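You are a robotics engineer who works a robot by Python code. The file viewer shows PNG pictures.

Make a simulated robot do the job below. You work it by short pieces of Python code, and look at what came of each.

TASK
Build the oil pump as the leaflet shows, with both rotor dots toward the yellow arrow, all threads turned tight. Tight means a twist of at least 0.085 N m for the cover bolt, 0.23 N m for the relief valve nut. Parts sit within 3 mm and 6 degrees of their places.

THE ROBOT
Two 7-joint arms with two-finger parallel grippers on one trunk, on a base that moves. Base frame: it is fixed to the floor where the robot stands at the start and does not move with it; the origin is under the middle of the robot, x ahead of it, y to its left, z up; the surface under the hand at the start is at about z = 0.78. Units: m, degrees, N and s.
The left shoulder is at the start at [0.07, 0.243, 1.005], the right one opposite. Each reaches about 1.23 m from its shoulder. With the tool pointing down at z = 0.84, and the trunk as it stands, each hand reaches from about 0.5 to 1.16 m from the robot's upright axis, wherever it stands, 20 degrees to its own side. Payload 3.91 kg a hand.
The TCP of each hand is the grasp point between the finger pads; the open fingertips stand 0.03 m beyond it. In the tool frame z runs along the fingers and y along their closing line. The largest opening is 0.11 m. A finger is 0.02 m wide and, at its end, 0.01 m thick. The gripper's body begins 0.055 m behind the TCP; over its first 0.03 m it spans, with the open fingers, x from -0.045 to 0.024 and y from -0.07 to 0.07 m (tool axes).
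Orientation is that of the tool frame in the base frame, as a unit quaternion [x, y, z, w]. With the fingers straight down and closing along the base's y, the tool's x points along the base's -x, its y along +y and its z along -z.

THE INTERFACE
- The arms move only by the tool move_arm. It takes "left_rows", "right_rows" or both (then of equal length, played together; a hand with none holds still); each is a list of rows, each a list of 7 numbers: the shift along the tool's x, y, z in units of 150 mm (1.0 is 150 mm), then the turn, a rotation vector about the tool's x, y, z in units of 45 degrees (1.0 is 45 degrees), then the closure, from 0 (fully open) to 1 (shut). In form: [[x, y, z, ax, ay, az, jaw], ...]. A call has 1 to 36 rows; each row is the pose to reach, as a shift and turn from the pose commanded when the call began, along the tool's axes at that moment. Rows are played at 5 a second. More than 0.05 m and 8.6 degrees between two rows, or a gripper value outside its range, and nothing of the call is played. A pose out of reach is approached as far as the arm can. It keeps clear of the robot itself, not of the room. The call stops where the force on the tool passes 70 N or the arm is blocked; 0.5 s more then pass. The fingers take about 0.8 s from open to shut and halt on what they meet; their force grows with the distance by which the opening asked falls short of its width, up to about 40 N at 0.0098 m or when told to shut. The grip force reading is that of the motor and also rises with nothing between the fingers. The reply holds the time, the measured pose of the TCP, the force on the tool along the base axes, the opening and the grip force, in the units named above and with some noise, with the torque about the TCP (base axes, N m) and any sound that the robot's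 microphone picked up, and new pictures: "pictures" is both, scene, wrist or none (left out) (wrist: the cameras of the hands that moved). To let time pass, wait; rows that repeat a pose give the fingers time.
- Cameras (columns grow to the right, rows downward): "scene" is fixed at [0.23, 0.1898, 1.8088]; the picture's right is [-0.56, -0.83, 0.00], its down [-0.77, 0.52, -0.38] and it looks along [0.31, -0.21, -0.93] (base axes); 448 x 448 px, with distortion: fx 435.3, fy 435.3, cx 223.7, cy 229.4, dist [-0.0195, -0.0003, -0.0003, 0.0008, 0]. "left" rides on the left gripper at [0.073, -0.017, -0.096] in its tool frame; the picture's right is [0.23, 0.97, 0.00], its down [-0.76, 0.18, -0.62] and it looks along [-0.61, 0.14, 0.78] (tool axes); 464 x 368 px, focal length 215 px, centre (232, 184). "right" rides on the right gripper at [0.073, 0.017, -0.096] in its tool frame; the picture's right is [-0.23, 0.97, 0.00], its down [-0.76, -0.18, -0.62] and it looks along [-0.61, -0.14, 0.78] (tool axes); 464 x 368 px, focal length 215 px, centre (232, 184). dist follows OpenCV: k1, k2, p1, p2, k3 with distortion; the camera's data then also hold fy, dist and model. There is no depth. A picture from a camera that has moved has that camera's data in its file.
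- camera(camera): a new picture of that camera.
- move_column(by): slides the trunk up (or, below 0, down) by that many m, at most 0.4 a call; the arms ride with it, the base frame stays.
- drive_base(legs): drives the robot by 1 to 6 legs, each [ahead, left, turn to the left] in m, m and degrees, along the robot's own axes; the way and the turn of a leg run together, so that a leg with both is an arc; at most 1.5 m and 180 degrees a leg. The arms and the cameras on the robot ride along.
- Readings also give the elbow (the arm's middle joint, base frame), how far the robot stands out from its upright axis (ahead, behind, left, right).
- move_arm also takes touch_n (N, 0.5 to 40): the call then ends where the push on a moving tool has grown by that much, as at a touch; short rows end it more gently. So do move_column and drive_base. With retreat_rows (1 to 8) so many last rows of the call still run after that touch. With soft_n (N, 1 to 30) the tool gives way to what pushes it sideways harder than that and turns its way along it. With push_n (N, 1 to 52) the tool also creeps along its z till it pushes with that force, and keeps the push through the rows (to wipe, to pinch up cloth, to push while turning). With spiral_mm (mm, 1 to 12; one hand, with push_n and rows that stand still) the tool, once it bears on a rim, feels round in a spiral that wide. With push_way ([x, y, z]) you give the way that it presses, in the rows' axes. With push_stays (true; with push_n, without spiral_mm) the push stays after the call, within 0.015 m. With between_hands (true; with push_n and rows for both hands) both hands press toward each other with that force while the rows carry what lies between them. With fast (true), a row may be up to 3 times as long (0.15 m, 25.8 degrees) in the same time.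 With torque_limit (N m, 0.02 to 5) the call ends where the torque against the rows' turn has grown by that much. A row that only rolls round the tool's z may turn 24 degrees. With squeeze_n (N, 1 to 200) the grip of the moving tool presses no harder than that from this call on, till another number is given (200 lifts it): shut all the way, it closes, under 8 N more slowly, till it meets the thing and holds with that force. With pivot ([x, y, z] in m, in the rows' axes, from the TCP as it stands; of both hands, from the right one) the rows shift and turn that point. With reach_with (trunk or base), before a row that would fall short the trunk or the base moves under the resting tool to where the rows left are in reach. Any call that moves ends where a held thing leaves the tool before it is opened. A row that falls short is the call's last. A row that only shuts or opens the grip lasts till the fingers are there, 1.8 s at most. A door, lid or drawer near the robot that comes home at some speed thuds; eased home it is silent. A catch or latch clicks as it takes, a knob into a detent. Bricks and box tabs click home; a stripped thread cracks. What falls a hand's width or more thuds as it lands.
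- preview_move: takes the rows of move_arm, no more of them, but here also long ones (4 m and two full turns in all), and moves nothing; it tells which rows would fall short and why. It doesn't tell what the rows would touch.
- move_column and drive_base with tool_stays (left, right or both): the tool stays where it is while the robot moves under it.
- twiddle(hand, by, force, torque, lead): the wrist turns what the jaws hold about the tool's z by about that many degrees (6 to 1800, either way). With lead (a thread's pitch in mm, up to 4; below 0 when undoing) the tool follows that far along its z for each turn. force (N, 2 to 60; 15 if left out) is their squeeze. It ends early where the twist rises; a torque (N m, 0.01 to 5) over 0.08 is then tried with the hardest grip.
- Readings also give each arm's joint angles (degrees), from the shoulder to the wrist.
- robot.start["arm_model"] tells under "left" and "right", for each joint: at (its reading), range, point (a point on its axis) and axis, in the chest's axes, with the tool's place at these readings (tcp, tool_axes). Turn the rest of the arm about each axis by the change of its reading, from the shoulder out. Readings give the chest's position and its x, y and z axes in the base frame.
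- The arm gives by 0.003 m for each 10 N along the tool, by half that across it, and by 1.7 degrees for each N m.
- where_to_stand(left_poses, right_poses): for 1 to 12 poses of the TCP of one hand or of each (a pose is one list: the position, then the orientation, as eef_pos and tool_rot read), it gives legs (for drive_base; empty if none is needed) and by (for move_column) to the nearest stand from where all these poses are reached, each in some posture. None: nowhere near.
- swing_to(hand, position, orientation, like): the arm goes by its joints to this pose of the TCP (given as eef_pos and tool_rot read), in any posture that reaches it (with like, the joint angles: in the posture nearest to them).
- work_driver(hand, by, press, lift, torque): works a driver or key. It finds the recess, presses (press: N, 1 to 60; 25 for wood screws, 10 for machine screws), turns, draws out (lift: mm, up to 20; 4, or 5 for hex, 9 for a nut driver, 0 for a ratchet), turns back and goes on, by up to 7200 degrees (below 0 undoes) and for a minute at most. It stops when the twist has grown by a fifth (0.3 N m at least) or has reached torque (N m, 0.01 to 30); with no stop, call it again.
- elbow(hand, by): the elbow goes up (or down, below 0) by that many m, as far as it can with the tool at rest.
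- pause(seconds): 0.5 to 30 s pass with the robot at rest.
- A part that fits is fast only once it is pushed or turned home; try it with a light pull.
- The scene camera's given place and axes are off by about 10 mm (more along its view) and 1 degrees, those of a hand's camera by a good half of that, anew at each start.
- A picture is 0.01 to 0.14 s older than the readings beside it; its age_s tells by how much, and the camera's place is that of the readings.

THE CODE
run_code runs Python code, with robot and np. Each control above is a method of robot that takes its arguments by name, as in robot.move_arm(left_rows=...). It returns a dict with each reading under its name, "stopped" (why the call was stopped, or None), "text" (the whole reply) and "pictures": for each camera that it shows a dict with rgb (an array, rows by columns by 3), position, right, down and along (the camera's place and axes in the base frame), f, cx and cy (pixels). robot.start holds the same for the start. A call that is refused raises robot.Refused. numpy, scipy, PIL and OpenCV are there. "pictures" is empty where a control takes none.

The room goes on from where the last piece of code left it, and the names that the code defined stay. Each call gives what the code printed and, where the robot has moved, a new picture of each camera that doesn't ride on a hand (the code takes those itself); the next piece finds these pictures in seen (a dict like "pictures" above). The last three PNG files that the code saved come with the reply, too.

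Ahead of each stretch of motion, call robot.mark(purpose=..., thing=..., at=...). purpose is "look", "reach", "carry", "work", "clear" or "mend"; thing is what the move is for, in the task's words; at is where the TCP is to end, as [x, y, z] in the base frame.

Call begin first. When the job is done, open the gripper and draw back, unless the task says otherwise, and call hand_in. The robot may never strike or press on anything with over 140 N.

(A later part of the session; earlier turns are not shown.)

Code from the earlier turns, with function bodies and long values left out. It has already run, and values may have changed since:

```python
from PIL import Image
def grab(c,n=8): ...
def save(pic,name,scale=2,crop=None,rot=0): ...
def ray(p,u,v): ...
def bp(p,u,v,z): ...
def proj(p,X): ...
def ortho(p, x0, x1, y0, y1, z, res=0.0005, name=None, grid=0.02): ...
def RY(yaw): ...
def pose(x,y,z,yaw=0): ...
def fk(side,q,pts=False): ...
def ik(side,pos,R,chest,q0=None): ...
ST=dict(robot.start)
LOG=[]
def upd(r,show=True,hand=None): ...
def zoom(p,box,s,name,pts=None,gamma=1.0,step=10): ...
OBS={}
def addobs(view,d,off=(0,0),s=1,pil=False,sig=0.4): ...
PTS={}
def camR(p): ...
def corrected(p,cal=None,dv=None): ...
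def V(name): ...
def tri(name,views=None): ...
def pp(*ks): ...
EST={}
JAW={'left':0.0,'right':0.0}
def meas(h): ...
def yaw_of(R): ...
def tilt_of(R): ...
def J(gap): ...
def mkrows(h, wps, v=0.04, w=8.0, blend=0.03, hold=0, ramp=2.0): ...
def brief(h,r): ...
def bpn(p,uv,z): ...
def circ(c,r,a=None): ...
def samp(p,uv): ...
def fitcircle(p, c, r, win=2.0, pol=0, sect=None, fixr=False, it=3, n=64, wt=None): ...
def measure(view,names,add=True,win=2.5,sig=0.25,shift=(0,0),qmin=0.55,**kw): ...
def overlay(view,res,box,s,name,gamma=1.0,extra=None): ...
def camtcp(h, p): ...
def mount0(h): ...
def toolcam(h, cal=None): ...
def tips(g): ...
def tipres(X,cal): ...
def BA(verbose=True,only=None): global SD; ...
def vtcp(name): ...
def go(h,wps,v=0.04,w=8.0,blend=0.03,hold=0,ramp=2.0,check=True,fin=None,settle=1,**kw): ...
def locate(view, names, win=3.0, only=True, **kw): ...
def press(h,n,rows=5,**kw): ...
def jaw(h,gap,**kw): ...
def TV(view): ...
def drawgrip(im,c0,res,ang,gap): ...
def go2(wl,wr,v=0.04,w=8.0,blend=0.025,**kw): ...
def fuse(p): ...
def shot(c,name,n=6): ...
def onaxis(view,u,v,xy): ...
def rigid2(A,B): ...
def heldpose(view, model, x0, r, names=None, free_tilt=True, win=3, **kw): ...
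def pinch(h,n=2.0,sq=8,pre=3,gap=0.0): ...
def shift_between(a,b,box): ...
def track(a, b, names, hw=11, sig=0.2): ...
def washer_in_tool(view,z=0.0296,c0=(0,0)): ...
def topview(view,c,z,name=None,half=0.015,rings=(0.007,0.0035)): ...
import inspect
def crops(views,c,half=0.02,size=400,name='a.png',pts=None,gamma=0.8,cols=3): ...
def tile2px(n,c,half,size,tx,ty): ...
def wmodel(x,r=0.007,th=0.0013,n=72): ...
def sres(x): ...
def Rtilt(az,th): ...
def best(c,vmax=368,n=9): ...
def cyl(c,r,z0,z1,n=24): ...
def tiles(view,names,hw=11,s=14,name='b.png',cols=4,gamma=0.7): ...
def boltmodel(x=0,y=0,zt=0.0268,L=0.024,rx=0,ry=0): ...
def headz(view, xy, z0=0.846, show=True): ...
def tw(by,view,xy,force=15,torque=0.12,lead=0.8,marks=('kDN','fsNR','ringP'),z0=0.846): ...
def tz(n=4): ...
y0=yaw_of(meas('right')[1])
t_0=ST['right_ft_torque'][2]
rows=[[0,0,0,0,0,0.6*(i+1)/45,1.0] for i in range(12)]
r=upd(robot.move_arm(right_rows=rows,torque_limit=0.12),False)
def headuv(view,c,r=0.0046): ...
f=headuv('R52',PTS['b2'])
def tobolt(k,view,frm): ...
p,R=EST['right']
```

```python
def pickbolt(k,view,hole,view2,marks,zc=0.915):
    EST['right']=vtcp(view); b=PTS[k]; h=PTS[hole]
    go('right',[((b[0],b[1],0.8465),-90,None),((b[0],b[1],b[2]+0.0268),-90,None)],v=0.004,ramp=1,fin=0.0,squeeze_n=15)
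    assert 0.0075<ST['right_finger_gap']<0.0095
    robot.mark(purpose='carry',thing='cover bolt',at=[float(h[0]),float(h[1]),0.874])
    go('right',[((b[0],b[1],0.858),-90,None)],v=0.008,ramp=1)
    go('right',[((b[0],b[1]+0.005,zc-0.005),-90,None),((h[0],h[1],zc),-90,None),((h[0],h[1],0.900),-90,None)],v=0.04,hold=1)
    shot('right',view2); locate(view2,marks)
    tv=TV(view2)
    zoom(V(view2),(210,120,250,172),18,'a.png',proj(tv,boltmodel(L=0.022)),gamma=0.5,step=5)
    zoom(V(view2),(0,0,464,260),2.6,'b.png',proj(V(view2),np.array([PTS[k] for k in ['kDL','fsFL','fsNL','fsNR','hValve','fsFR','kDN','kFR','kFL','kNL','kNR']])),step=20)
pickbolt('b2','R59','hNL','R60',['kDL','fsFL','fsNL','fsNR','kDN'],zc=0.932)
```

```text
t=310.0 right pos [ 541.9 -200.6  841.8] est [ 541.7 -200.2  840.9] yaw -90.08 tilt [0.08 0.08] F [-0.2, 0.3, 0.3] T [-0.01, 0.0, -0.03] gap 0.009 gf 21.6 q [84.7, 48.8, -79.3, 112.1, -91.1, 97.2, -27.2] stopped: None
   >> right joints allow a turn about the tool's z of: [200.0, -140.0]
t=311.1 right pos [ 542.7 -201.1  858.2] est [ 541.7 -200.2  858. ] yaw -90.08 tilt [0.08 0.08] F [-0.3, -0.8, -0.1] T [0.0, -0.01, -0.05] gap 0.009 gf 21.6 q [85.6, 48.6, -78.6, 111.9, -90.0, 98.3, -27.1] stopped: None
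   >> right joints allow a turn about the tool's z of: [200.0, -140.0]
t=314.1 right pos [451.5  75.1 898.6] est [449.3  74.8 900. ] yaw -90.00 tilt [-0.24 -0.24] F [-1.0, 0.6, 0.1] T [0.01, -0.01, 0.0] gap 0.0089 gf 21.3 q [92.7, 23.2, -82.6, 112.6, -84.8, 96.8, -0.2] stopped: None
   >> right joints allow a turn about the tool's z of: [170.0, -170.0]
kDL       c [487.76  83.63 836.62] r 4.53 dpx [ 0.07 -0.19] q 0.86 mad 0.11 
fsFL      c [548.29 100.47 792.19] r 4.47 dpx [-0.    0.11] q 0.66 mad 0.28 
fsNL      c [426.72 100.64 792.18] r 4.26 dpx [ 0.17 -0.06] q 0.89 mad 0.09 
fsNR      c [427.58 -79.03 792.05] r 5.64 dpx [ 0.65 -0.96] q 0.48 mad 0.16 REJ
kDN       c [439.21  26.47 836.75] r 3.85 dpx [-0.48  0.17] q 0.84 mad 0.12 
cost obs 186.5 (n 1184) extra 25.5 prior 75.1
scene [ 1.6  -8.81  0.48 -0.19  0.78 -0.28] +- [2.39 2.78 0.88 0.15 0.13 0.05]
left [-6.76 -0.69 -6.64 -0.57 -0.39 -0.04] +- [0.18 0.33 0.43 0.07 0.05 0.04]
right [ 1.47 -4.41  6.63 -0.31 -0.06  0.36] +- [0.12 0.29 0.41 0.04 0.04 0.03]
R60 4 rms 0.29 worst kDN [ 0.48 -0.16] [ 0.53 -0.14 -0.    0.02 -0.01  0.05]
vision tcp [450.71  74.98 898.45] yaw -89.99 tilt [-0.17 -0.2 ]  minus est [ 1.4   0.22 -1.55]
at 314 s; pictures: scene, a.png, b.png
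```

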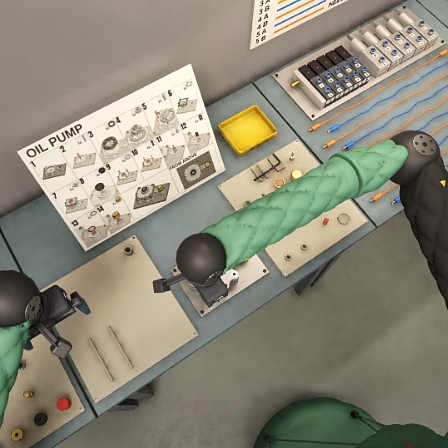

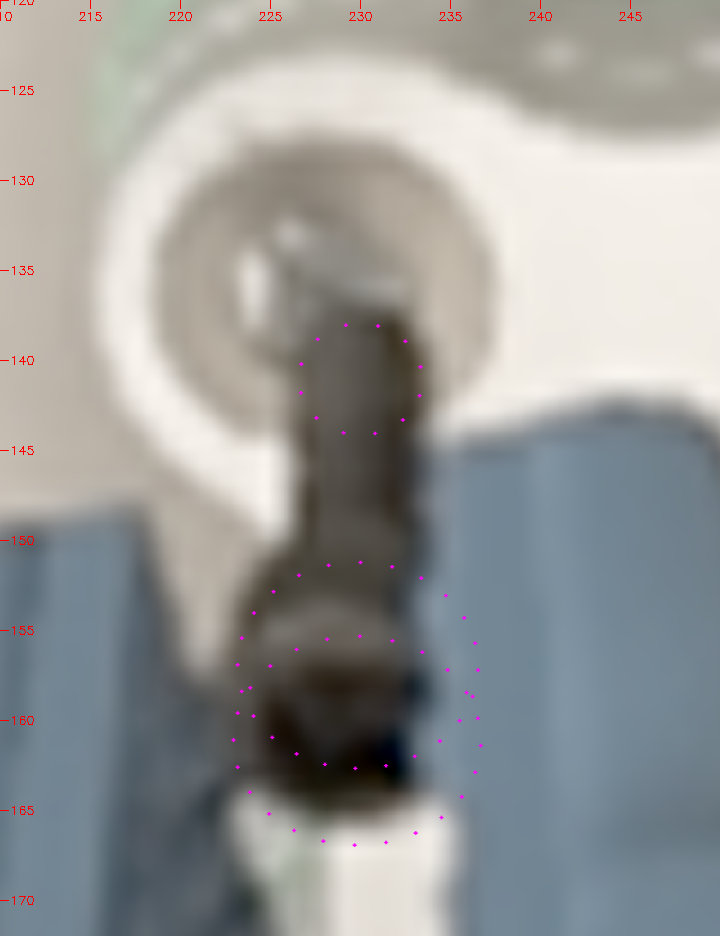

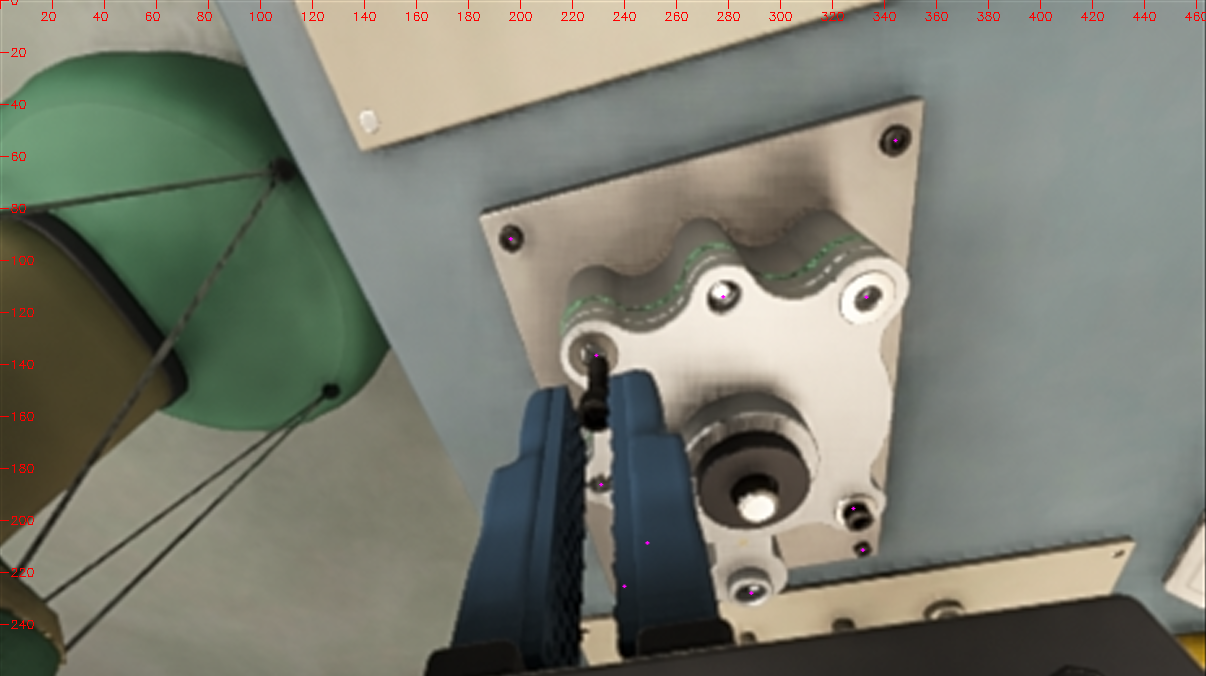

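```python
def feed(view,xy,view2,marks):
    EST['right']=vtcp(view)
    go('right',[((xy[0],xy[1],0.896),-90,None),((xy[0],xy[1],0.8695),-90,None)],v=0.004,ramp=1,touch_n=2.5)
    shot('right',view2); locate(view2,marks,win=2)
    zoom(V(view2),(205,130,255,180),15,'a.png',proj(TV(view2),boltmodel()[:48]),gamma=0.6)
feed('R60',(0.4492,0.0745),'R61',['kDL','fsFL','fsNL'])
```

```text
t=316.4 right pos [449.   73.9 874.9] est [449.   73.9 874.9] yaw -90.00 tilt [-0.08 -0.24] F [-2.5, 0.5, 1.9] T [0.0, 0.01, -0.02] gap 0.0089 gf 20.6 q [91.3, 23.4, -83.7, 113.2, -86.7, 95.8, -0.1] stopped: stopped in row 9 (right hand): the force on the tool changed by as much as was asked; the commanded pose now lies on the row's line, as far along as the tool got
   >> right joints allow a turn about the tool's z of: [170.0, -170.0]
   >> stopped in row 9 (right hand): the force on the tool changed by as much as was asked; the commanded pose now lies on the row's line, as far along as the tool got
kDL       c [487.65  83.45 836.63] r 4.69 dpx [-0.04  0.08] q 0.66 mad 0.24 
fsFL      c [548.23 100.54 792.21] r 4.50 dpx [-0.07  0.05] q 0.62 mad 0.33 
fsNL      c [426.55 100.61 792.2 ] r 4.32 dpx [0.   0.02] q 0.95 mad 0.18 
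cost obs 186.6 (n 1190) extra 25.5 prior 75.3
scene [ 1.62 -8.81  0.47 -0.19  0.78 -0.28] +- [2.39 2.78 0.88 0.15 0.13 0.05]
left [-6.76 -0.69 -6.66 -0.57 -0.38 -0.04] +- [0.18 0.33 0.43 0.07 0.05 0.04]
right [ 1.47 -4.41  6.62 -0.31 -0.06  0.36] +- [0.12 0.29 0.41 0.04 0.04 0.03]
R61 3 rms 0.03 worst kDL [ 0.   -0.05] [ 0.4   0.24 -0.05  0.   -0.01  0.  ]
vision tcp [449.41  74.07 874.81] yaw -90.01 tilt [-0.06 -0.17]  minus est [ 0.41  0.17 -0.09]
at 316 s; pictures: scene, a.png
```

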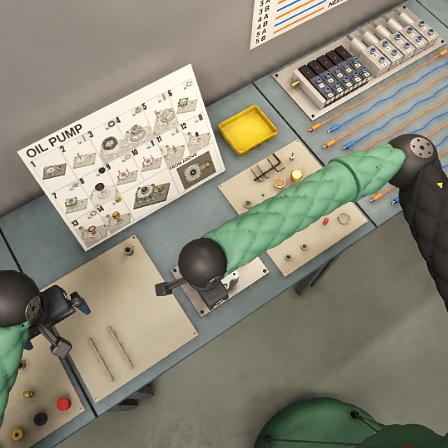

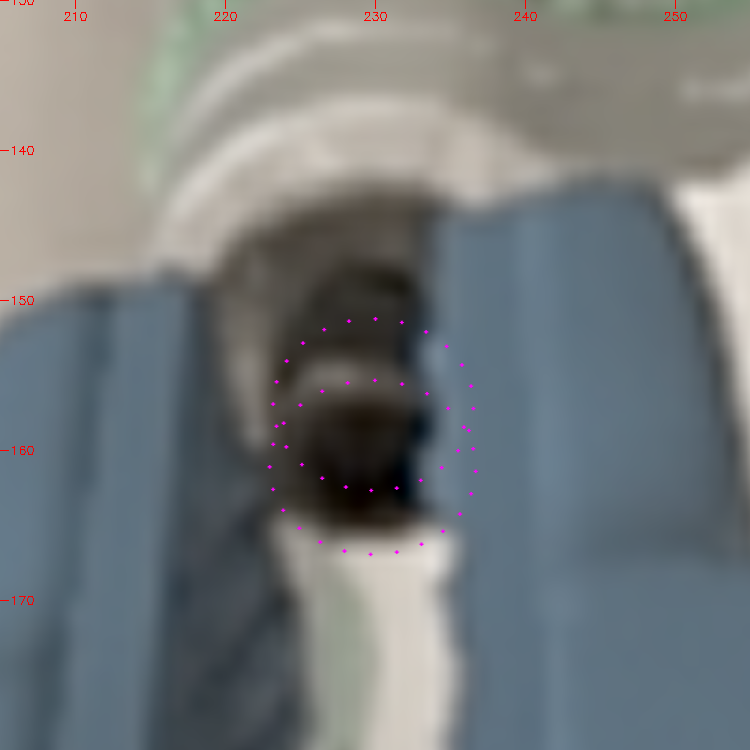

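```python
headz('R61',PTS['hNL'][:2],0.848)
robot.mark(purpose='work',thing='cover bolt',at=[0.4493,0.0747,0.870])
r=tw(720,'R62',PTS['hNL'][:2],lead=1.3,torque=0.13,marks=('kDL','fsFL','fsNL'),z0=0.846)
```

```text
R61 head top [449.48  74.72 848.31] q 0.81 uv [229.69 160.52]
t=359.9 right pos [448.7  75.2 873. ] est [448.7  75.2 873. ] yaw -90.97 tilt [0. 0.] F [0.0, -0.3, 0.5] T [-0.03, 0.01, -0.02] gap 0.0158 gf 0.1 q [85.9, 22.7, -78.0, 113.4, -89.9, 100.6, 1.2] stopped: None
   >> fingers rolled: 720.0
   >> strokes: 6
kDL       c [487.64  83.57 836.63] r 4.55 dpx [-0.05 -0.09] q 0.80 mad 0.14 
fsFL      c [548.33 100.47 792.21] r 4.55 dpx [0.08 0.12] q 0.58 mad 0.29 
fsNL      c [426.54 100.54 792.21] r 4.34 dpx [0.03 0.11] q 0.86 mad 0.17 
cost obs 186.8 (n 1196) extra 25.7 prior 75.5
scene [ 1.63 -8.78  0.46 -0.18  0.78 -0.28] +- [2.39 2.78 0.88 0.15 0.13 0.05]
left [-6.76 -0.69 -6.67 -0.57 -0.38 -0.04] +- [0.18 0.33 0.43 0.07 0.05 0.04]
right [ 1.47 -4.41  6.6  -0.31 -0.06  0.36] +- [0.12 0.29 0.4  0.04 0.04 0.03]
R62 3 rms 0.11 worst kDL [0.07 0.13] [ 0.35  0.1   0.29  0.01 -0.01  0.  ]
vision tcp [448.95  75.13 874.06] yaw -91.01 tilt [0.06 0.16]  minus est [ 0.25 -0.07  1.06]
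R62 head top [449.53  74.71 846.54] q 0.96 uv [230.85 161.08]
at 360 s; pictures: scene, a.png
```

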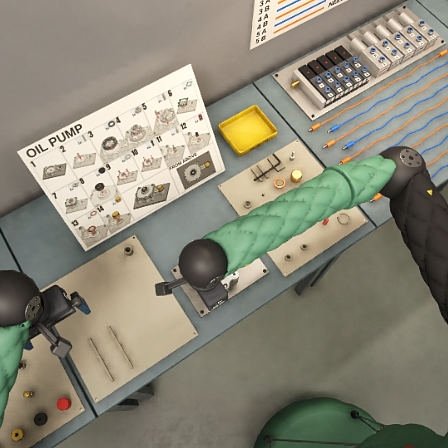

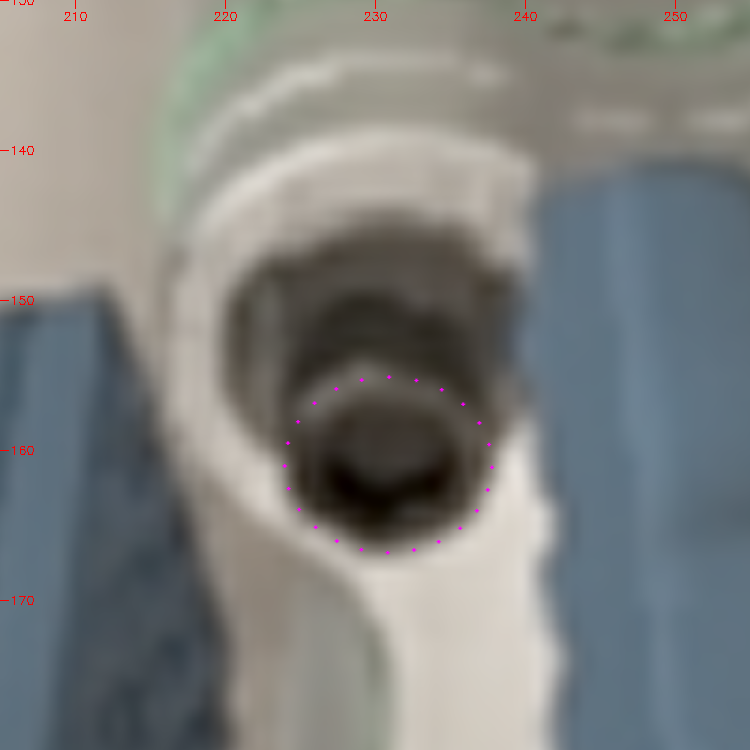

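```python
p,R=vtcp('R62'); EST['right']=(np.array([p[0],p[1],0.8736]),R)
go('right',[((0.4494,0.0747,0.8724),-90,None)],v=0.004,ramp=0)
r=tw(1080,'R63',PTS['hNL'][:2],lead=1.0,torque=0.13,marks=('kDL','fsFL','fsNL'),z0=0.844)
```

```text
t=360.6 right pos [449.8  75.1 872.8] est [449.4  74.7 872.4] yaw -90.00 tilt [-0.24 -0.24] F [-0.3, 0.0, -1.3] T [-0.02, -0.03, 0.0] gap 0.0158 gf 0.0 q [87.0, 22.8, -79.5, 113.1, -89.1, 99.8, 0.0] stopped: None
   >> right joints allow a turn about the tool's z of: [170.0, -170.0]
t=419.4 right pos [450.3  74.1 873.4] est [450.3  74.1 873.4] yaw 118.31 tilt [ 0.26 -0.69] F [0.7, -0.1, 0.3] T [0.0, -0.01, -0.03] gap 0.016 gf 0.2 q [82.8, 21.9, -75.0, 113.2, -92.2, 104.4, 151.7] stopped: None
   >> fingers rolled: 1050.0
   >> strokes: 7
kDL       c [487.63  83.49 836.63] r 4.53 dpx [ 0.03 -0.01] q 0.81 mad 0.10 
fsFL      c [547.53 100.93 792.22] r 4.15 dpx [0.96 0.63] q 0.42 mad 0.20 REJ
fsNL none
cost obs 186.9 (n 1198) extra 25.7 prior 75.6
scene [ 1.65 -8.77  0.45 -0.18  0.78 -0.28] +- [2.39 2.78 0.87 0.15 0.13 0.05]
left [-6.76 -0.69 -6.68 -0.56 -0.38 -0.04] +- [0.18 0.33 0.42 0.07 0.05 0.04]
right [ 1.47 -4.4   6.59 -0.31 -0.06  0.36] +- [0.12 0.29 0.4  0.04 0.04 0.03]
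R63 1 rms 0.03 worst kDL [-0.03  0.01] [ 0.36  0.09  0.11  0.   -0.01 -0.  ]
vision tcp [450.27  74.19 873.07] yaw 118.28 tilt [ 0.22 -0.71]  minus est [-0.03  0.09 -0.33]
R63 head top [449.51  74.83 845.  ] q 0.92 uv [230.76 161.72]
at 419 s; pictures: scene, a.png
```

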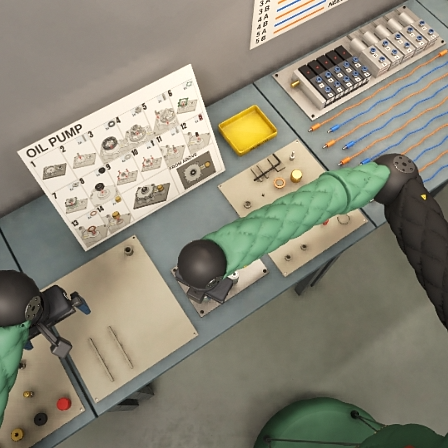

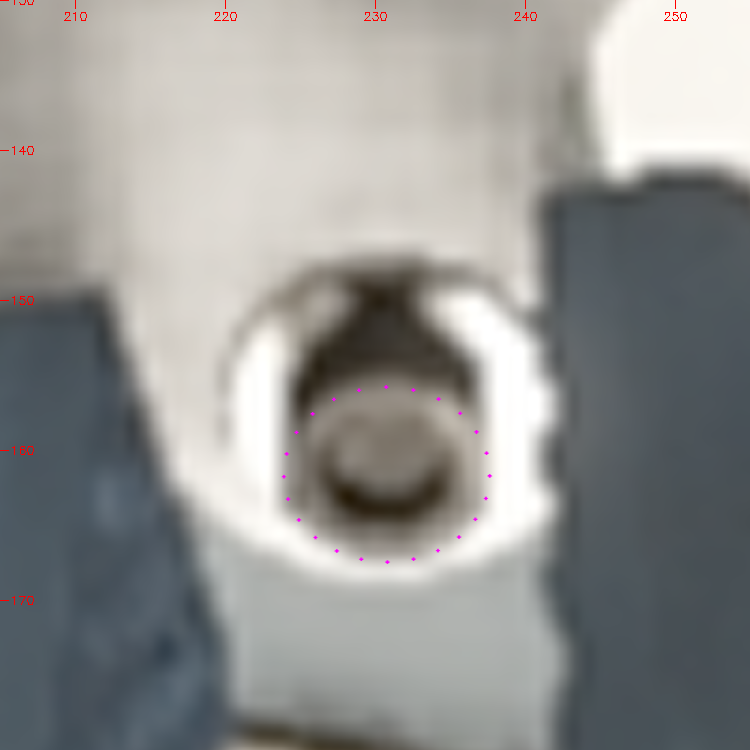

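```python
p,R=vtcp('R63'); EST['right']=(p,R)
go('right',[((0.4495,0.0747,0.8703),178,None)],v=0.004,w=8,ramp=1,hold=1)
shot('right','R64'); locate('R64',['kDL','fsFL','fsNL','fsNR','kDN'],win=2); headz('R64',PTS['hNL'][:2],0.844)
zoom(V('R64'),(205,130,255,180),15,'b.png',None,gamma=0.6)
```

```text
t=421.6 right pos [448.5  73.2 870.1] est [449.5  74.7 870.3] yaw 178.28 tilt [-0.23  0.  ] F [0.8, -0.5, 0.0] T [0.0, 0.01, 0.02] gap 0.016 gf 0.0 q [87.7, 23.2, -81.0, 113.4, -89.0, 98.1, 91.7] stopped: None
   >> right joints allow a turn about the tool's z of: [80.0, -260.0]
kDL       c [487.04  83.81 836.69] r 4.92 dpx [-0.11  1.15] q 0.98 mad 0.09 
fsFL none
fsNL      c [426.01  99.58 792.25] r 5.04 dpx [1.28 0.18] q 0.28 mad 0.10 REJ
fsNR      c [427.16 -80.4  792.11] r 5.21 dpx [-0.22 -1.02] q 0.39 mad 0.38 REJ
kDN       c [439.82  26.41 836.78] r 4.87 dpx [ 0.19 -0.27] q 0.84 mad 0.10 
cost obs 190.5 (n 1202) extra 25.5 prior 76.8
scene [ 1.7  -8.76  0.42 -0.18  0.78 -0.28] +- [2.39 2.78 0.87 0.15 0.13 0.05]
left [-6.77 -0.68 -6.72 -0.56 -0.38 -0.04] +- [0.18 0.33 0.42 0.07 0.05 0.04]
right [ 1.45 -4.4   6.57 -0.31 -0.05  0.36] +- [0.12 0.29 0.4  0.04 0.04 0.03]
R64 2 rms 0.84 worst kDL [ 0.12 -1.14] [ 0.72  0.28 -0.56 -0.01 -0.01 -0.05]
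vision tcp [448.86  74.34 868.79] yaw 178.17 tilt [-0.16 -0.02]  minus est [-0.64 -0.36 -1.51]
R64 head top [449.22  74.71 844.6 ] q 0.65 uv [229.04 163.1 ]
at 422 s; pictures: scene, b.png
```

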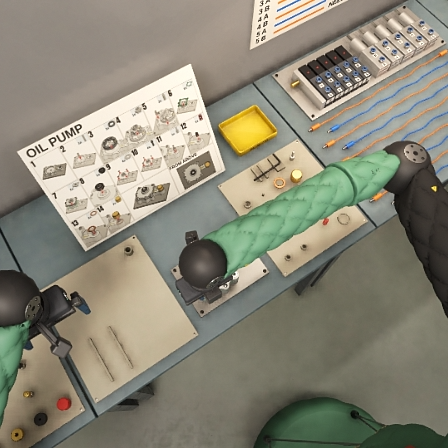

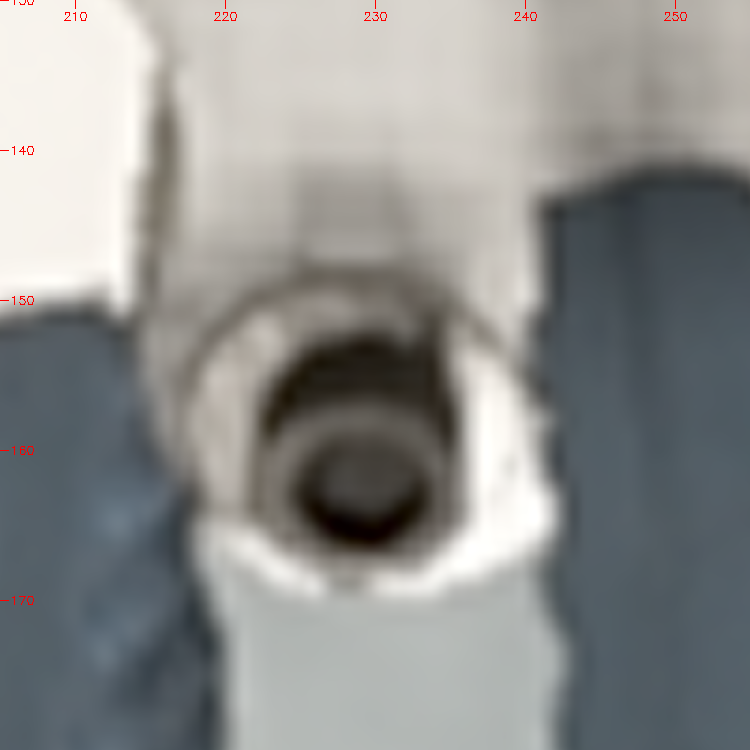

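```python
OBS.pop(('R64','kDL'),None)
r=tw(270,'R65',PTS['hNL'][:2],lead=0.5,torque=0.13,marks=('kDL','kDN','fsNL','fsFL'),z0=0.844)
```

```text
t=447.8 right pos [448.3  72.8 870.4] est [448.3  72.8 870.4] yaw -91.94 tilt [0. 0.] F [0.6, -0.2, -0.2] T [0.01, 0.0, -0.01] gap 0.0159 gf 0.1 q [85.8, 22.9, -78.8, 113.5, -90.3, 100.1, 1.9] stopped: None
   >> fingers rolled: 270.0
   >> strokes: 3
kDL       c [487.58  83.45 836.68] r 4.55 dpx [-0.03  0.07] q 0.78 mad 0.10 
kDN       c [439.65  26.69 836.81] r 4.25 dpx [ 0.01 -0.12] q 0.91 mad 0.09 
fsNL      c [426.41 100.56 792.27] r 4.33 dpx [-0.06  0.08] q 0.88 mad 0.10 
fsFL      c [548.13 100.16 792.27] r 4.63 dpx [-0.18  0.68] q 0.48 mad 0.26 REJ
cost obs 187.2 (n 1206) extra 25.7 prior 77.2
scene [ 1.75 -8.75  0.41 -0.18  0.77 -0.28] +- [2.39 2.78 0.87 0.15 0.13 0.05]
left [-6.77 -0.68 -6.73 -0.56 -0.38 -0.05] +- [0.18 0.33 0.42 0.07 0.05 0.04]
right [ 1.45 -4.4   6.55 -0.31 -0.06  0.36] +- [0.12 0.29 0.4  0.04 0.04 0.03]
R65 3 rms 0.10 worst kDN [-0.02  0.12] [ 0.78  0.56  0.15  0.01 -0.02  0.  ]
vision tcp [449.04  73.7  869.96] yaw -91.94 tilt [0.05 0.02]  minus est [ 0.74  0.9  -0.44]
R65 head top [449.4   74.72 845.02] q 1.00 uv [229.9  161.43]
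at 448 s; pictures: scene, a.png
```

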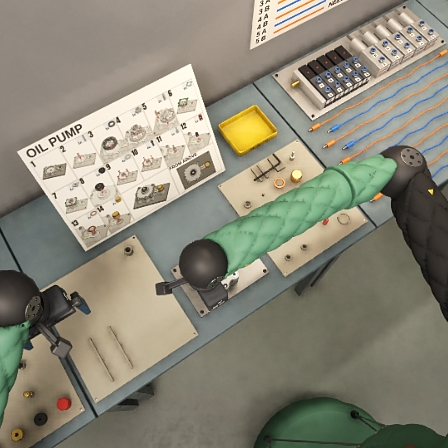

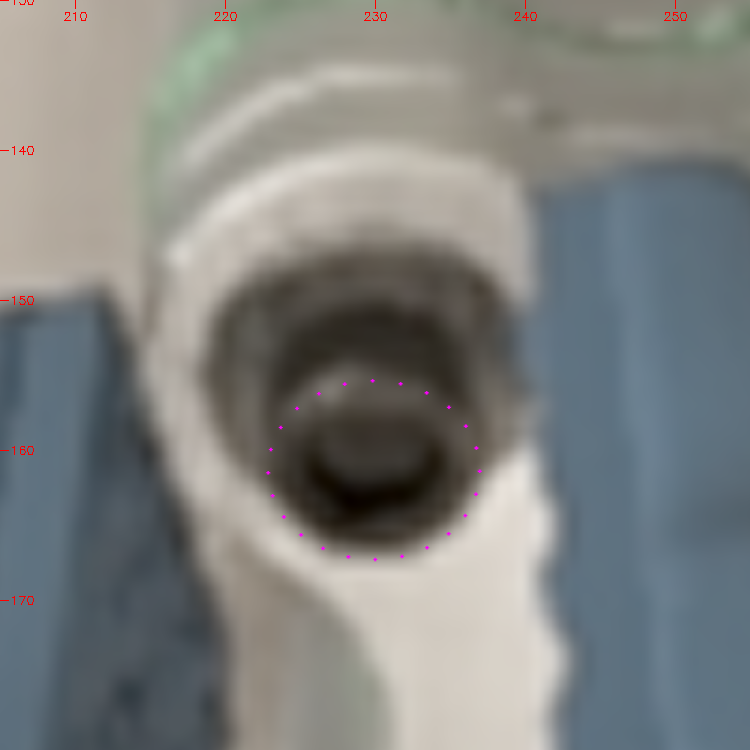

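```python
EST['right']=vtcp('R65')
go('right',[((0.4494,0.0747,0.8700),-91.94,None)],v=0.004,ramp=0,fin=0.0,squeeze_n=200)
def twist(deg,step,lim,h='right',lead=0.0,**kw):
    y0=yaw_of(meas(h)[1]); n=int(round(deg/step))
    rows=[[0,0,lead*1e-3*step*(i+1)/360/0.15,0,0,step*(i+1)/45,JAW[h]] for i in range(n)]
    r=upd(robot.move_arm(**{h+'_rows':rows},torque_limit=lim,**kw),False); EST[h]=meas(h); brief(h,r)
    print('turned %.1f'%((y0-yaw_of(meas(h)[1])+30)%360-30)); return r
r=twist(12,1.0,0.13)
```

```text
t=448.7 right pos [449.9  75.3 869.1] est [449.4  74.7 870. ] yaw -91.78 tilt [-0.08 -0.08] F [-1.5, -0.3, -0.2] T [-0.02, 0.02, 0.01] gap 0.0087 gf 40.3 q [85.8, 22.7, -78.9, 113.2, -90.3, 100.2, 1.9] stopped: None
   >> right joints allow a turn about the tool's z of: [170.0, -170.0]
t=453.4 right pos [450.   75.2 869.1] est [450.   75.2 869.1] yaw -103.81 tilt [-0.02 -0.16] F [1.4, -1.4, -0.8] T [-0.06, 0.02, 0.05] gap 0.0087 gf 40.1 q [89.1, 23.1, -82.1, 113.3, -88.3, 97.2, 13.9] stopped: None
   >> right joints allow a turn about the tool's z of: [160.0, -180.0]
turned 12.0
at 453 s; pictures: scene
```

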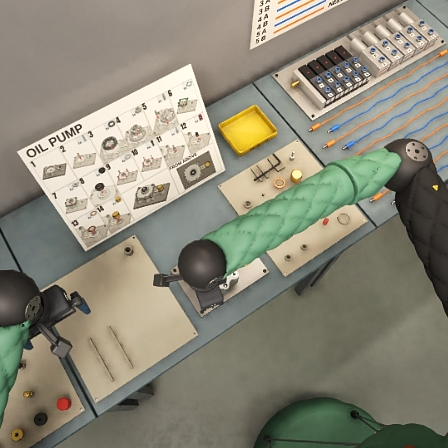

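```python
r=twist(144,4.0,0.12,lead=1.0)
```

```text
t=465.1 right pos [449.7  75.  869.5] est [449.7  75.  869.5] yaw 112.33 tilt [-0.25  0.03] F [-1.5, -0.1, 1.0] T [-0.05, 0.03, 0.02] gap 0.0086 gf 39.4 q [89.5, 23.3, -82.6, 113.2, -87.9, 96.7, 157.7] stopped: None
   >> right joints allow a turn about the tool's z of: [10.0, -320.0]
turned 143.9
at 465 s; pictures: scene
```

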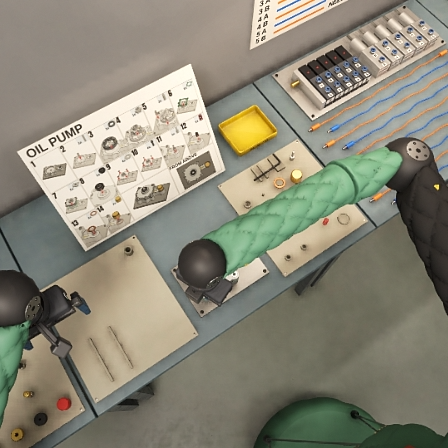

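```python
for l in LOG[-14:]: print(l['clock'],{k:v for k,v in l.items() if not k.startswith(('left_','right_','chest','trunk','robot','stands','text','clock'))})
shot('right','R66'); locate('R66',['kDL','kDN'],win=2); headz('R66',PTS['hNL'][:2],0.844)
ims=[zoom(V(v),(213,138,248,173),14,None,None,gamma=0.6,step=5) for v in ('R58','R63','R66')]
Image.fromarray(np.hstack(ims)).save('a.png')
```

```text
305.2 {'stopped': None, "right joints allow a turn about the tool's z of": [190.0, -140.0]}
307.6 {'stopped': None, "right joints allow a turn about the tool's z of": [200.0, -140.0]}
310.0 {'stopped': None, "right joints allow a turn about the tool's z of": [200.0, -140.0]}
311.1 {'stopped': None, "right joints allow a turn about the tool's z of": [200.0, -140.0]}
314.1 {'stopped': None, "right joints allow a turn about the tool's z of": [170.0, -170.0]}
316.4 {'stopped': "stopped in row 9 (right hand): the force on the tool changed by as much as was asked; the commanded pose now lies on the row's line, as far along as the tool got", "right joints allow a turn about the tool's z of": [170.0, -170.0], 'stopped in row 9 (right hand)': "the force on the tool changed by as much as was asked; the commanded pose now lies on the row's line, as far along as the tool got"}
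359.9 {'stopped': None, 'fingers rolled': 720.0, 'strokes': 6}
360.6 {'stopped': None, "right joints allow a turn about the tool's z of": [170.0, -170.0]}
419.4 {'stopped': None, 'fingers rolled': 1050.0, 'strokes': 7}
421.6 {'stopped': None, "right joints allow a turn about the tool's z of": [80.0, -260.0]}
447.8 {'stopped': None, 'fingers rolled': 270.0, 'strokes': 3}
448.7 {'stopped': None, "right joints allow a turn about the tool's z of": [170.0, -170.0]}
453.4 {'stopped': None, "right joints allow a turn about the tool's z of": [160.0, -180.0]}
465.1 {'stopped': None, "right joints allow a turn about the tool's z of": [10.0, -320.0]}
kDL       c [487.57  83.31 836.65] r 4.53 dpx [ 0.03 -0.19] q 0.77 mad 0.22 
kDN       c [439.58  26.6  836.8 ] r 5.03 dpx [0.01 0.08] q 0.80 mad 0.09 
cost obs 187.5 (n 1210) extra 25.9 prior 77.9
scene [ 1.75 -8.73  0.42 -0.18  0.77 -0.28] +- [2.39 2.77 0.87 0.15 0.13 0.05]
left [-6.77 -0.68 -6.73 -0.56 -0.38 -0.05] +- [0.18 0.33 0.42 0.07 0.05 0.04]
right [ 1.46 -4.4   6.55 -0.31 -0.06  0.35] +- [0.12 0.29 0.4  0.04 0.04 0.03]
R66 2 rms 0.14 worst kDL [-0.02  0.18] [ 0.19  0.27  0.77  0.02 -0.01  0.01]
vision tcp [449.24  75.22 870.49] yaw 112.24 tilt [-0.19 -0.02]  minus est [-0.46  0.22  0.99]
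R66 head top [449.39  74.77 844.68] q 0.54 uv [229.57 161.46]
at 465 s; pictures: a.png
```

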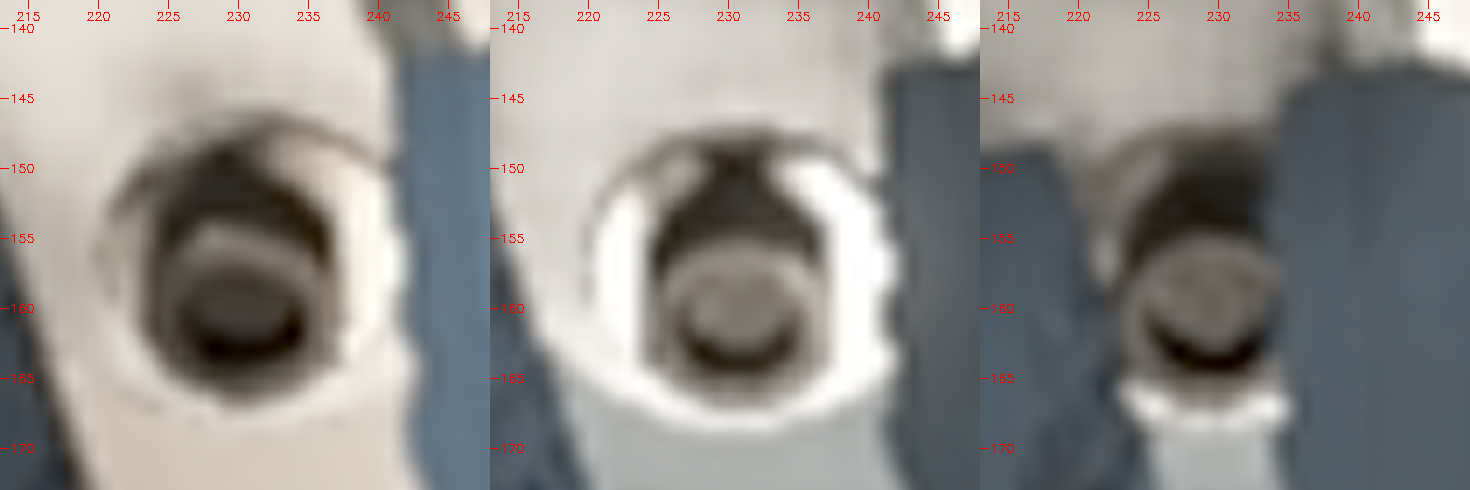

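```python
r=tw(400,'R67',PTS['hNL'][:2],force=25,lead=0.8,torque=0.13,marks=('kDL','kDN','fsNL','fsFL'),z0=0.844)
```

```text
t=508.1 right pos [449.3  75.2 869.2] est [449.3  75.2 869.2] yaw -82.70 tilt [-0.54 -0.44] F [0.6, -0.6, 0.0] T [-0.06, 0.0, 0.01] gap 0.0165 gf 0.1 q [85.8, 22.6, -78.6, 113.0, -89.7, 100.8, -7.4] stopped: the twist at the wrist rose to the torque asked for
   >> fingers rolled: 233.0
   >> strokes: 5
   >> stopped: the twist at the wrist rose to the torque asked for
kDL       c [487.55  83.47 836.63] r 4.61 dpx [-0.07  0.01] q 0.78 mad 0.18 
kDN       c [439.78  26.76 836.76] r 4.08 dpx [ 0.18 -0.17] q 0.78 mad 0.10 
fsNL      c [426.3  100.64 792.24] r 4.37 dpx [-0.22 -0.02] q 0.88 mad 0.10 
fsFL      c [548.28 100.4  792.25] r 4.62 dpx [0.06 0.2 ] q 0.53 mad 0.29 REJ
cost obs 188.3 (n 1216) extra 25.9 prior 78.5
scene [ 1.73 -8.67  0.4  -0.18  0.77 -0.28] +- [2.39 2.77 0.87 0.15 0.13 0.05]
left [-6.77 -0.68 -6.72 -0.56 -0.38 -0.05] +- [0.18 0.33 0.42 0.07 0.05 0.04]
right [ 1.46 -4.41  6.55 -0.31 -0.06  0.35] +- [0.12 0.29 0.4  0.04 0.04 0.03]
R67 3 rms 0.17 worst kDN [-0.19  0.12] [ 0.17 -0.55  0.4  -0.03 -0.01 -0.01]
vision tcp [449.22  74.49 869.24] yaw -82.71 tilt [-0.57 -0.45]  minus est [-0.08 -0.71  0.04]
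R67 head top [449.33  74.72 844.83] q 0.96 uv [230.31 162.7 ]
at 508 s; pictures: scene, a.png
```

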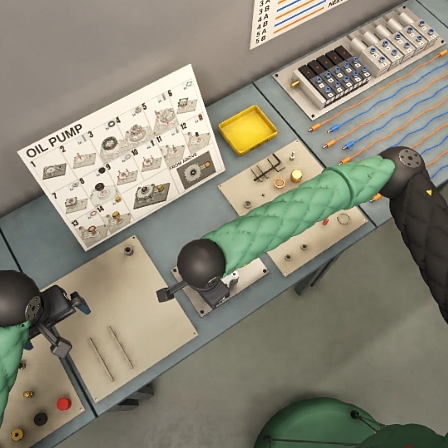

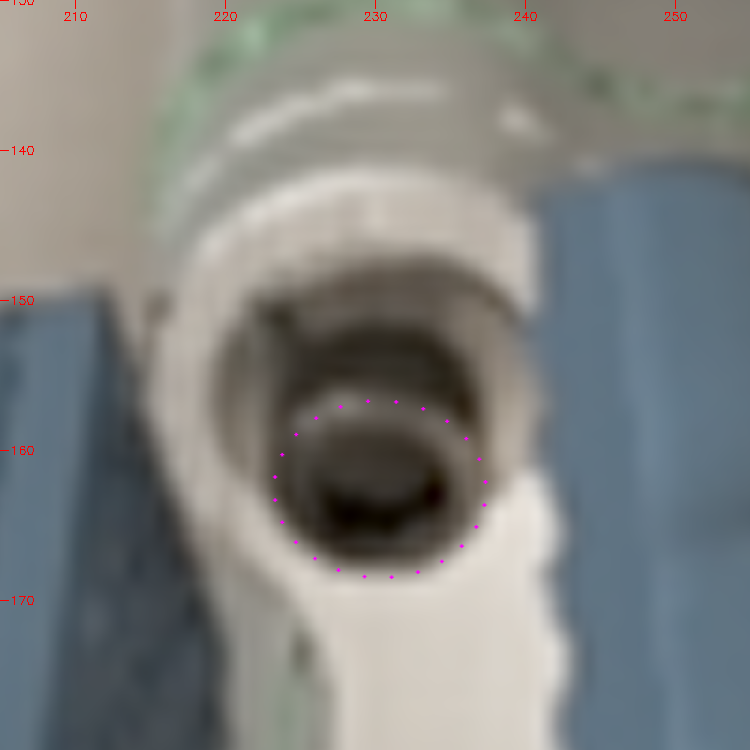

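```python
p,R=vtcp('R67'); EST['right']=(p,R)
go('right',[((0.4494,0.0747,0.8706),-82.7,None)],v=0.004,ramp=0,fin=0.0,squeeze_n=200)
r=twist(12,0.6,0.12)
```

```text
t=509.1 right pos [449.2  75.8 870. ] est [449.4  74.7 870.6] yaw -82.62 tilt [-0.16 -0.01] F [-4.0, 1.0, 0.1] T [0.01, 0.03, -0.03] gap 0.008 gf 40.1 q [85.7, 22.7, -78.5, 113.2, -90.1, 100.4, -7.4] stopped: None
   >> right joints allow a turn about the tool's z of: [180.0, -160.0]
t=510.0 right pos [448.7  76.7 871. ] est [448.7  76.7 871. ] yaw -82.71 tilt [-0.41  0.06] F [-1.6, 0.9, 1.4] T [0.02, 0.01, -0.01] gap 0.0079 gf 39.9 q [85.7, 22.6, -78.4, 113.1, -89.8, 100.5, -7.3] stopped: stopped in row 3 (right hand): the torque grew by the amount asked; the commanded pose is now the measured one
   >> right joints allow a turn about the tool's z of: [180.0, -160.0]
   >> stopped in row 3 (right hand): the torque grew by the amount asked; the commanded pose is now the measured one
turned 0.1
at 510 s; pictures: scene
```

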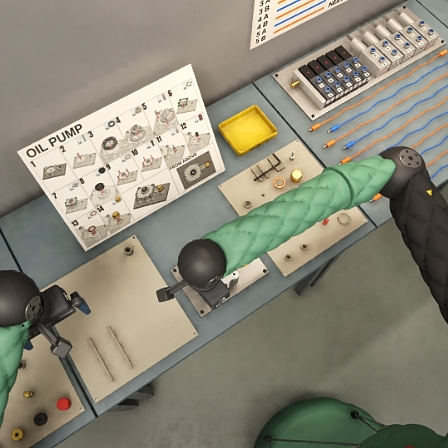

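```python
p,R=EST['right']; EST['right']=(np.array([0.4490,0.0755,0.8708]),R); p=EST['right'][0]
robot.mark(purpose='clear',thing='cover bolt',at=[float(p[0]),float(p[1]),0.905])
jaw('right',0.020)
tobolt('b3','R68',[((p[0],p[1],0.912),-85,None),((0.50,-0.08,0.912),-90,None)])
```

```text
t=510.8 right pos [449.2  76.8 870.5] est [449.   75.5 870.8] yaw -82.71 tilt [-0.48 -0.03] F [-1.1, 0.0, 0.0] T [0.0, -0.02, 0.01] gap 0.0197 gf 0.1 q [85.7, 22.6, -78.4, 113.0, -89.8, 100.6, -7.4] stopped: None
   >> right joints allow a turn about the tool's z of: [180.0, -160.0]
t=514.5 right pos [ 542.8 -248.9  849. ] est [ 541.9 -249.8  850. ] yaw -89.92 tilt [0.24 0.24] F [-0.4, 0.0, 0.0] T [-0.04, 0.01, 0.01] gap 0.0215 gf 0.1 q [85.4, 53.3, -79.8, 112.3, -90.7, 96.4, -31.5] stopped: None
   >> right joints allow a turn about the tool's z of: [200.0, -140.0]
ringP none
cost obs 188.4 (n 1218) extra 25.9 prior 78.6
scene [ 1.78 -8.67  0.45 -0.18  0.77 -0.29] +- [2.39 2.77 0.87 0.15 0.13 0.05]
left [-6.77 -0.68 -6.7  -0.56 -0.38 -0.05] +- [0.18 0.33 0.42 0.07 0.05 0.04]
right [ 1.46 -4.41  6.57 -0.31 -0.06  0.35] +- [0.12 0.29 0.4  0.04 0.04 0.03]
R68 1 rms 0.09 worst b3 [-0.03  0.09] [-0.21 -0.3   0.21 -0.01  0.01 -0.  ]
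vision tcp [ 542.07 -249.16  849.19] yaw -89.88 tilt [0.32 0.25]  minus est [ 0.21  0.66 -0.81]
at 515 s; pictures: scene, b.png, a.png
```

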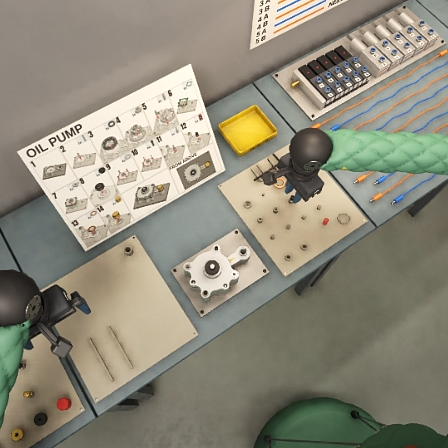

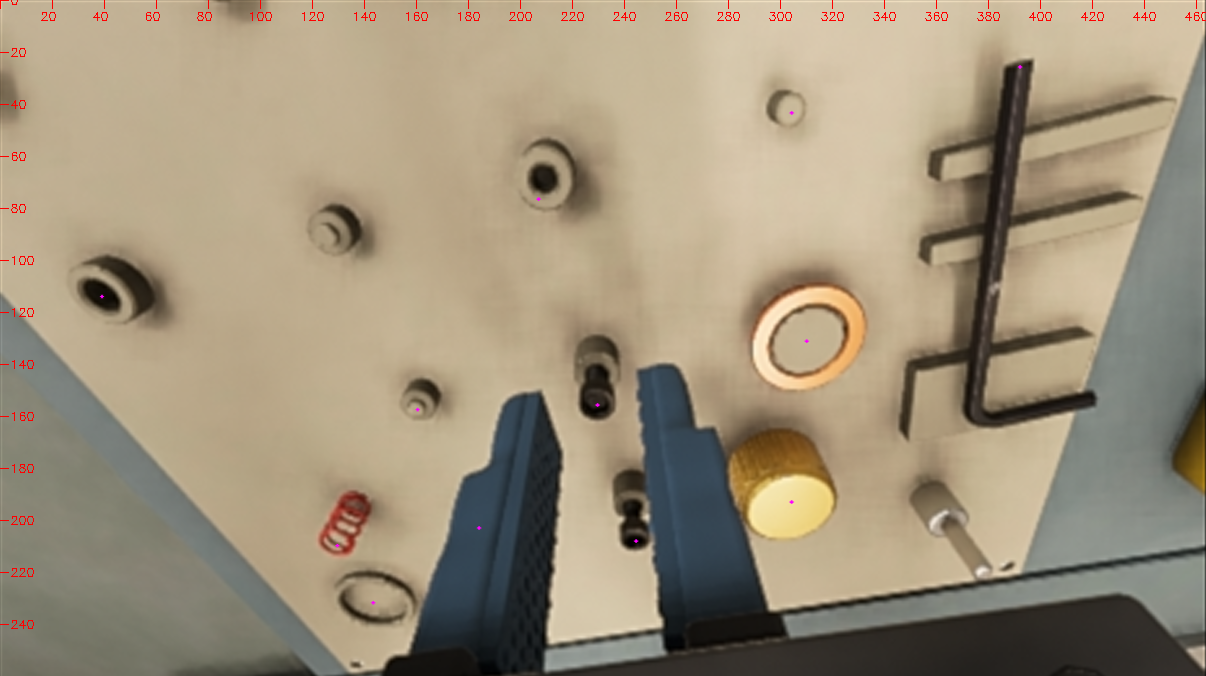

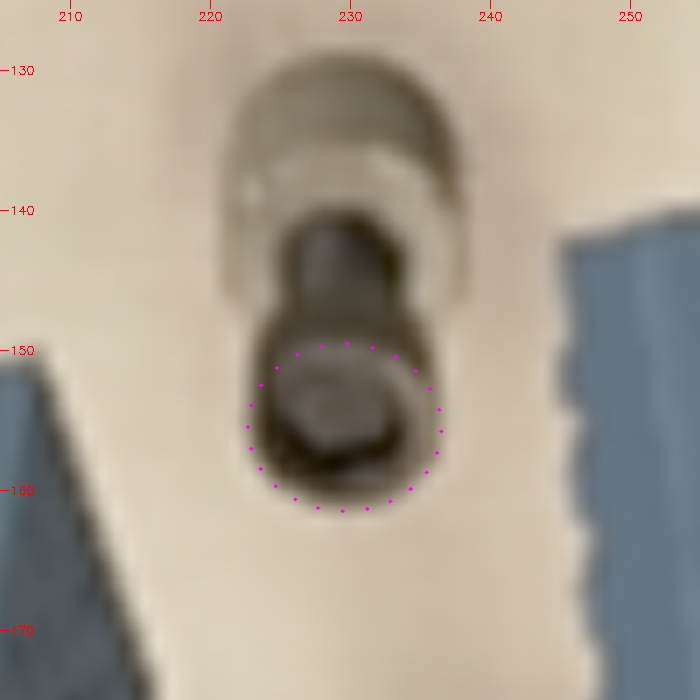

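```python
exec(inspect.getsource(pickbolt).replace('0.0268','0.0256').replace('L=0.022','zt=0.0256,L=0.023'))
pickbolt('b3','R68','hFL','R69',['kDL','fsFL','fsNL','fsFR'],zc=0.918)
for r_ in (0.0074,):
    f=fitcircle(V('R69'),PTS['kFL']+[0,0,0.0014],r_,win=2.5,sect=[(-50,230)]); print(np.round(f['c']*1e3,2),f['r'],f['q']); pp('kFL','hFL')
```

```text
t=516.8 right pos [ 542.5 -250.3  840.8] est [ 541.9 -249.8  839.8] yaw -90.32 tilt [-0.08  0.08] F [0.5, -1.1, -0.4] T [0.01, -0.03, 0.02] gap 0.0088 gf 23.1 q [84.8, 53.3, -80.1, 112.2, -91.1, 96.3, -31.2] stopped: None
   >> right joints allow a turn about the tool's z of: [200.0, -140.0]
t=517.9 right pos [ 542.5 -250.2  859. ] est [ 541.9 -249.8  858. ] yaw -90.32 tilt [0. 0.] F [0.0, -0.2, 0.0] T [0.01, -0.02, 0.0] gap 0.0088 gf 23.5 q [85.8, 53.2, -79.3, 112.1, -90.0, 97.5, -31.1] stopped: None
   >> right joints allow a turn about the tool's z of: [200.0, -140.0]
t=520.7 right pos [526.7  75.8 898.7] est [525.4  74.5 900. ] yaw -90.32 tilt [-0.08 -0.08] F [0.7, -0.4, 0.1] T [-0.06, 0.04, -0.03] gap 0.0088 gf 23.6 q [90.5, 21.7, -80.4, 103.0, -87.8, 99.2, -8.2] stopped: None
   >> right joints allow a turn about the tool's z of: [180.0, -160.0]
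kDL       c [487.67  83.61 836.6 ] r 4.52 dpx [ 0.03 -0.16] q 0.77 mad 0.11 
fsFL      c [548.09 100.56 792.22] r 4.21 dpx [-0.1   0.03] q 0.97 mad 0.10 
fsNL      c [426.41 100.55 792.22] r 4.59 dpx [-0.02  0.07] q 0.70 mad 0.22 
fsFR      c [544.53 -80.79 792.16] r 7.49 dpx [-2.69  0.16] q 0.45 mad 0.06 REJ
cost obs 188.7 (n 1224) extra 26.1 prior 79.4
scene [ 1.76 -8.62  0.45 -0.18  0.77 -0.29] +- [2.39 2.77 0.87 0.15 0.13 0.05]
left [-6.77 -0.69 -6.7  -0.56 -0.38 -0.05] +- [0.18 0.33 0.42 0.07 0.05 0.04]
right [ 1.46 -4.42  6.58 -0.32 -0.06  0.35] +- [0.12 0.29 0.4  0.04 0.04 0.03]
R69 3 rms 0.12 worst kDL [-0.04  0.17] [ 0.43 -0.6   0.57 -0.02 -0.02  0.  ]
vision tcp [526.76  74.7  899.15] yaw -90.35 tilt [ 0.   -0.08]  minus est [ 1.38  0.17 -0.85]
[525.24  74.67 838.18] 0.0074783565042599275 1.0
kFL [525.6  74.4 836.8] [0.1 0.1 0.5]
hFL [525.4  74.5 819.7] [0.1 0.1 0.5]
at 521 s; pictures: scene, a.png, b.png
```

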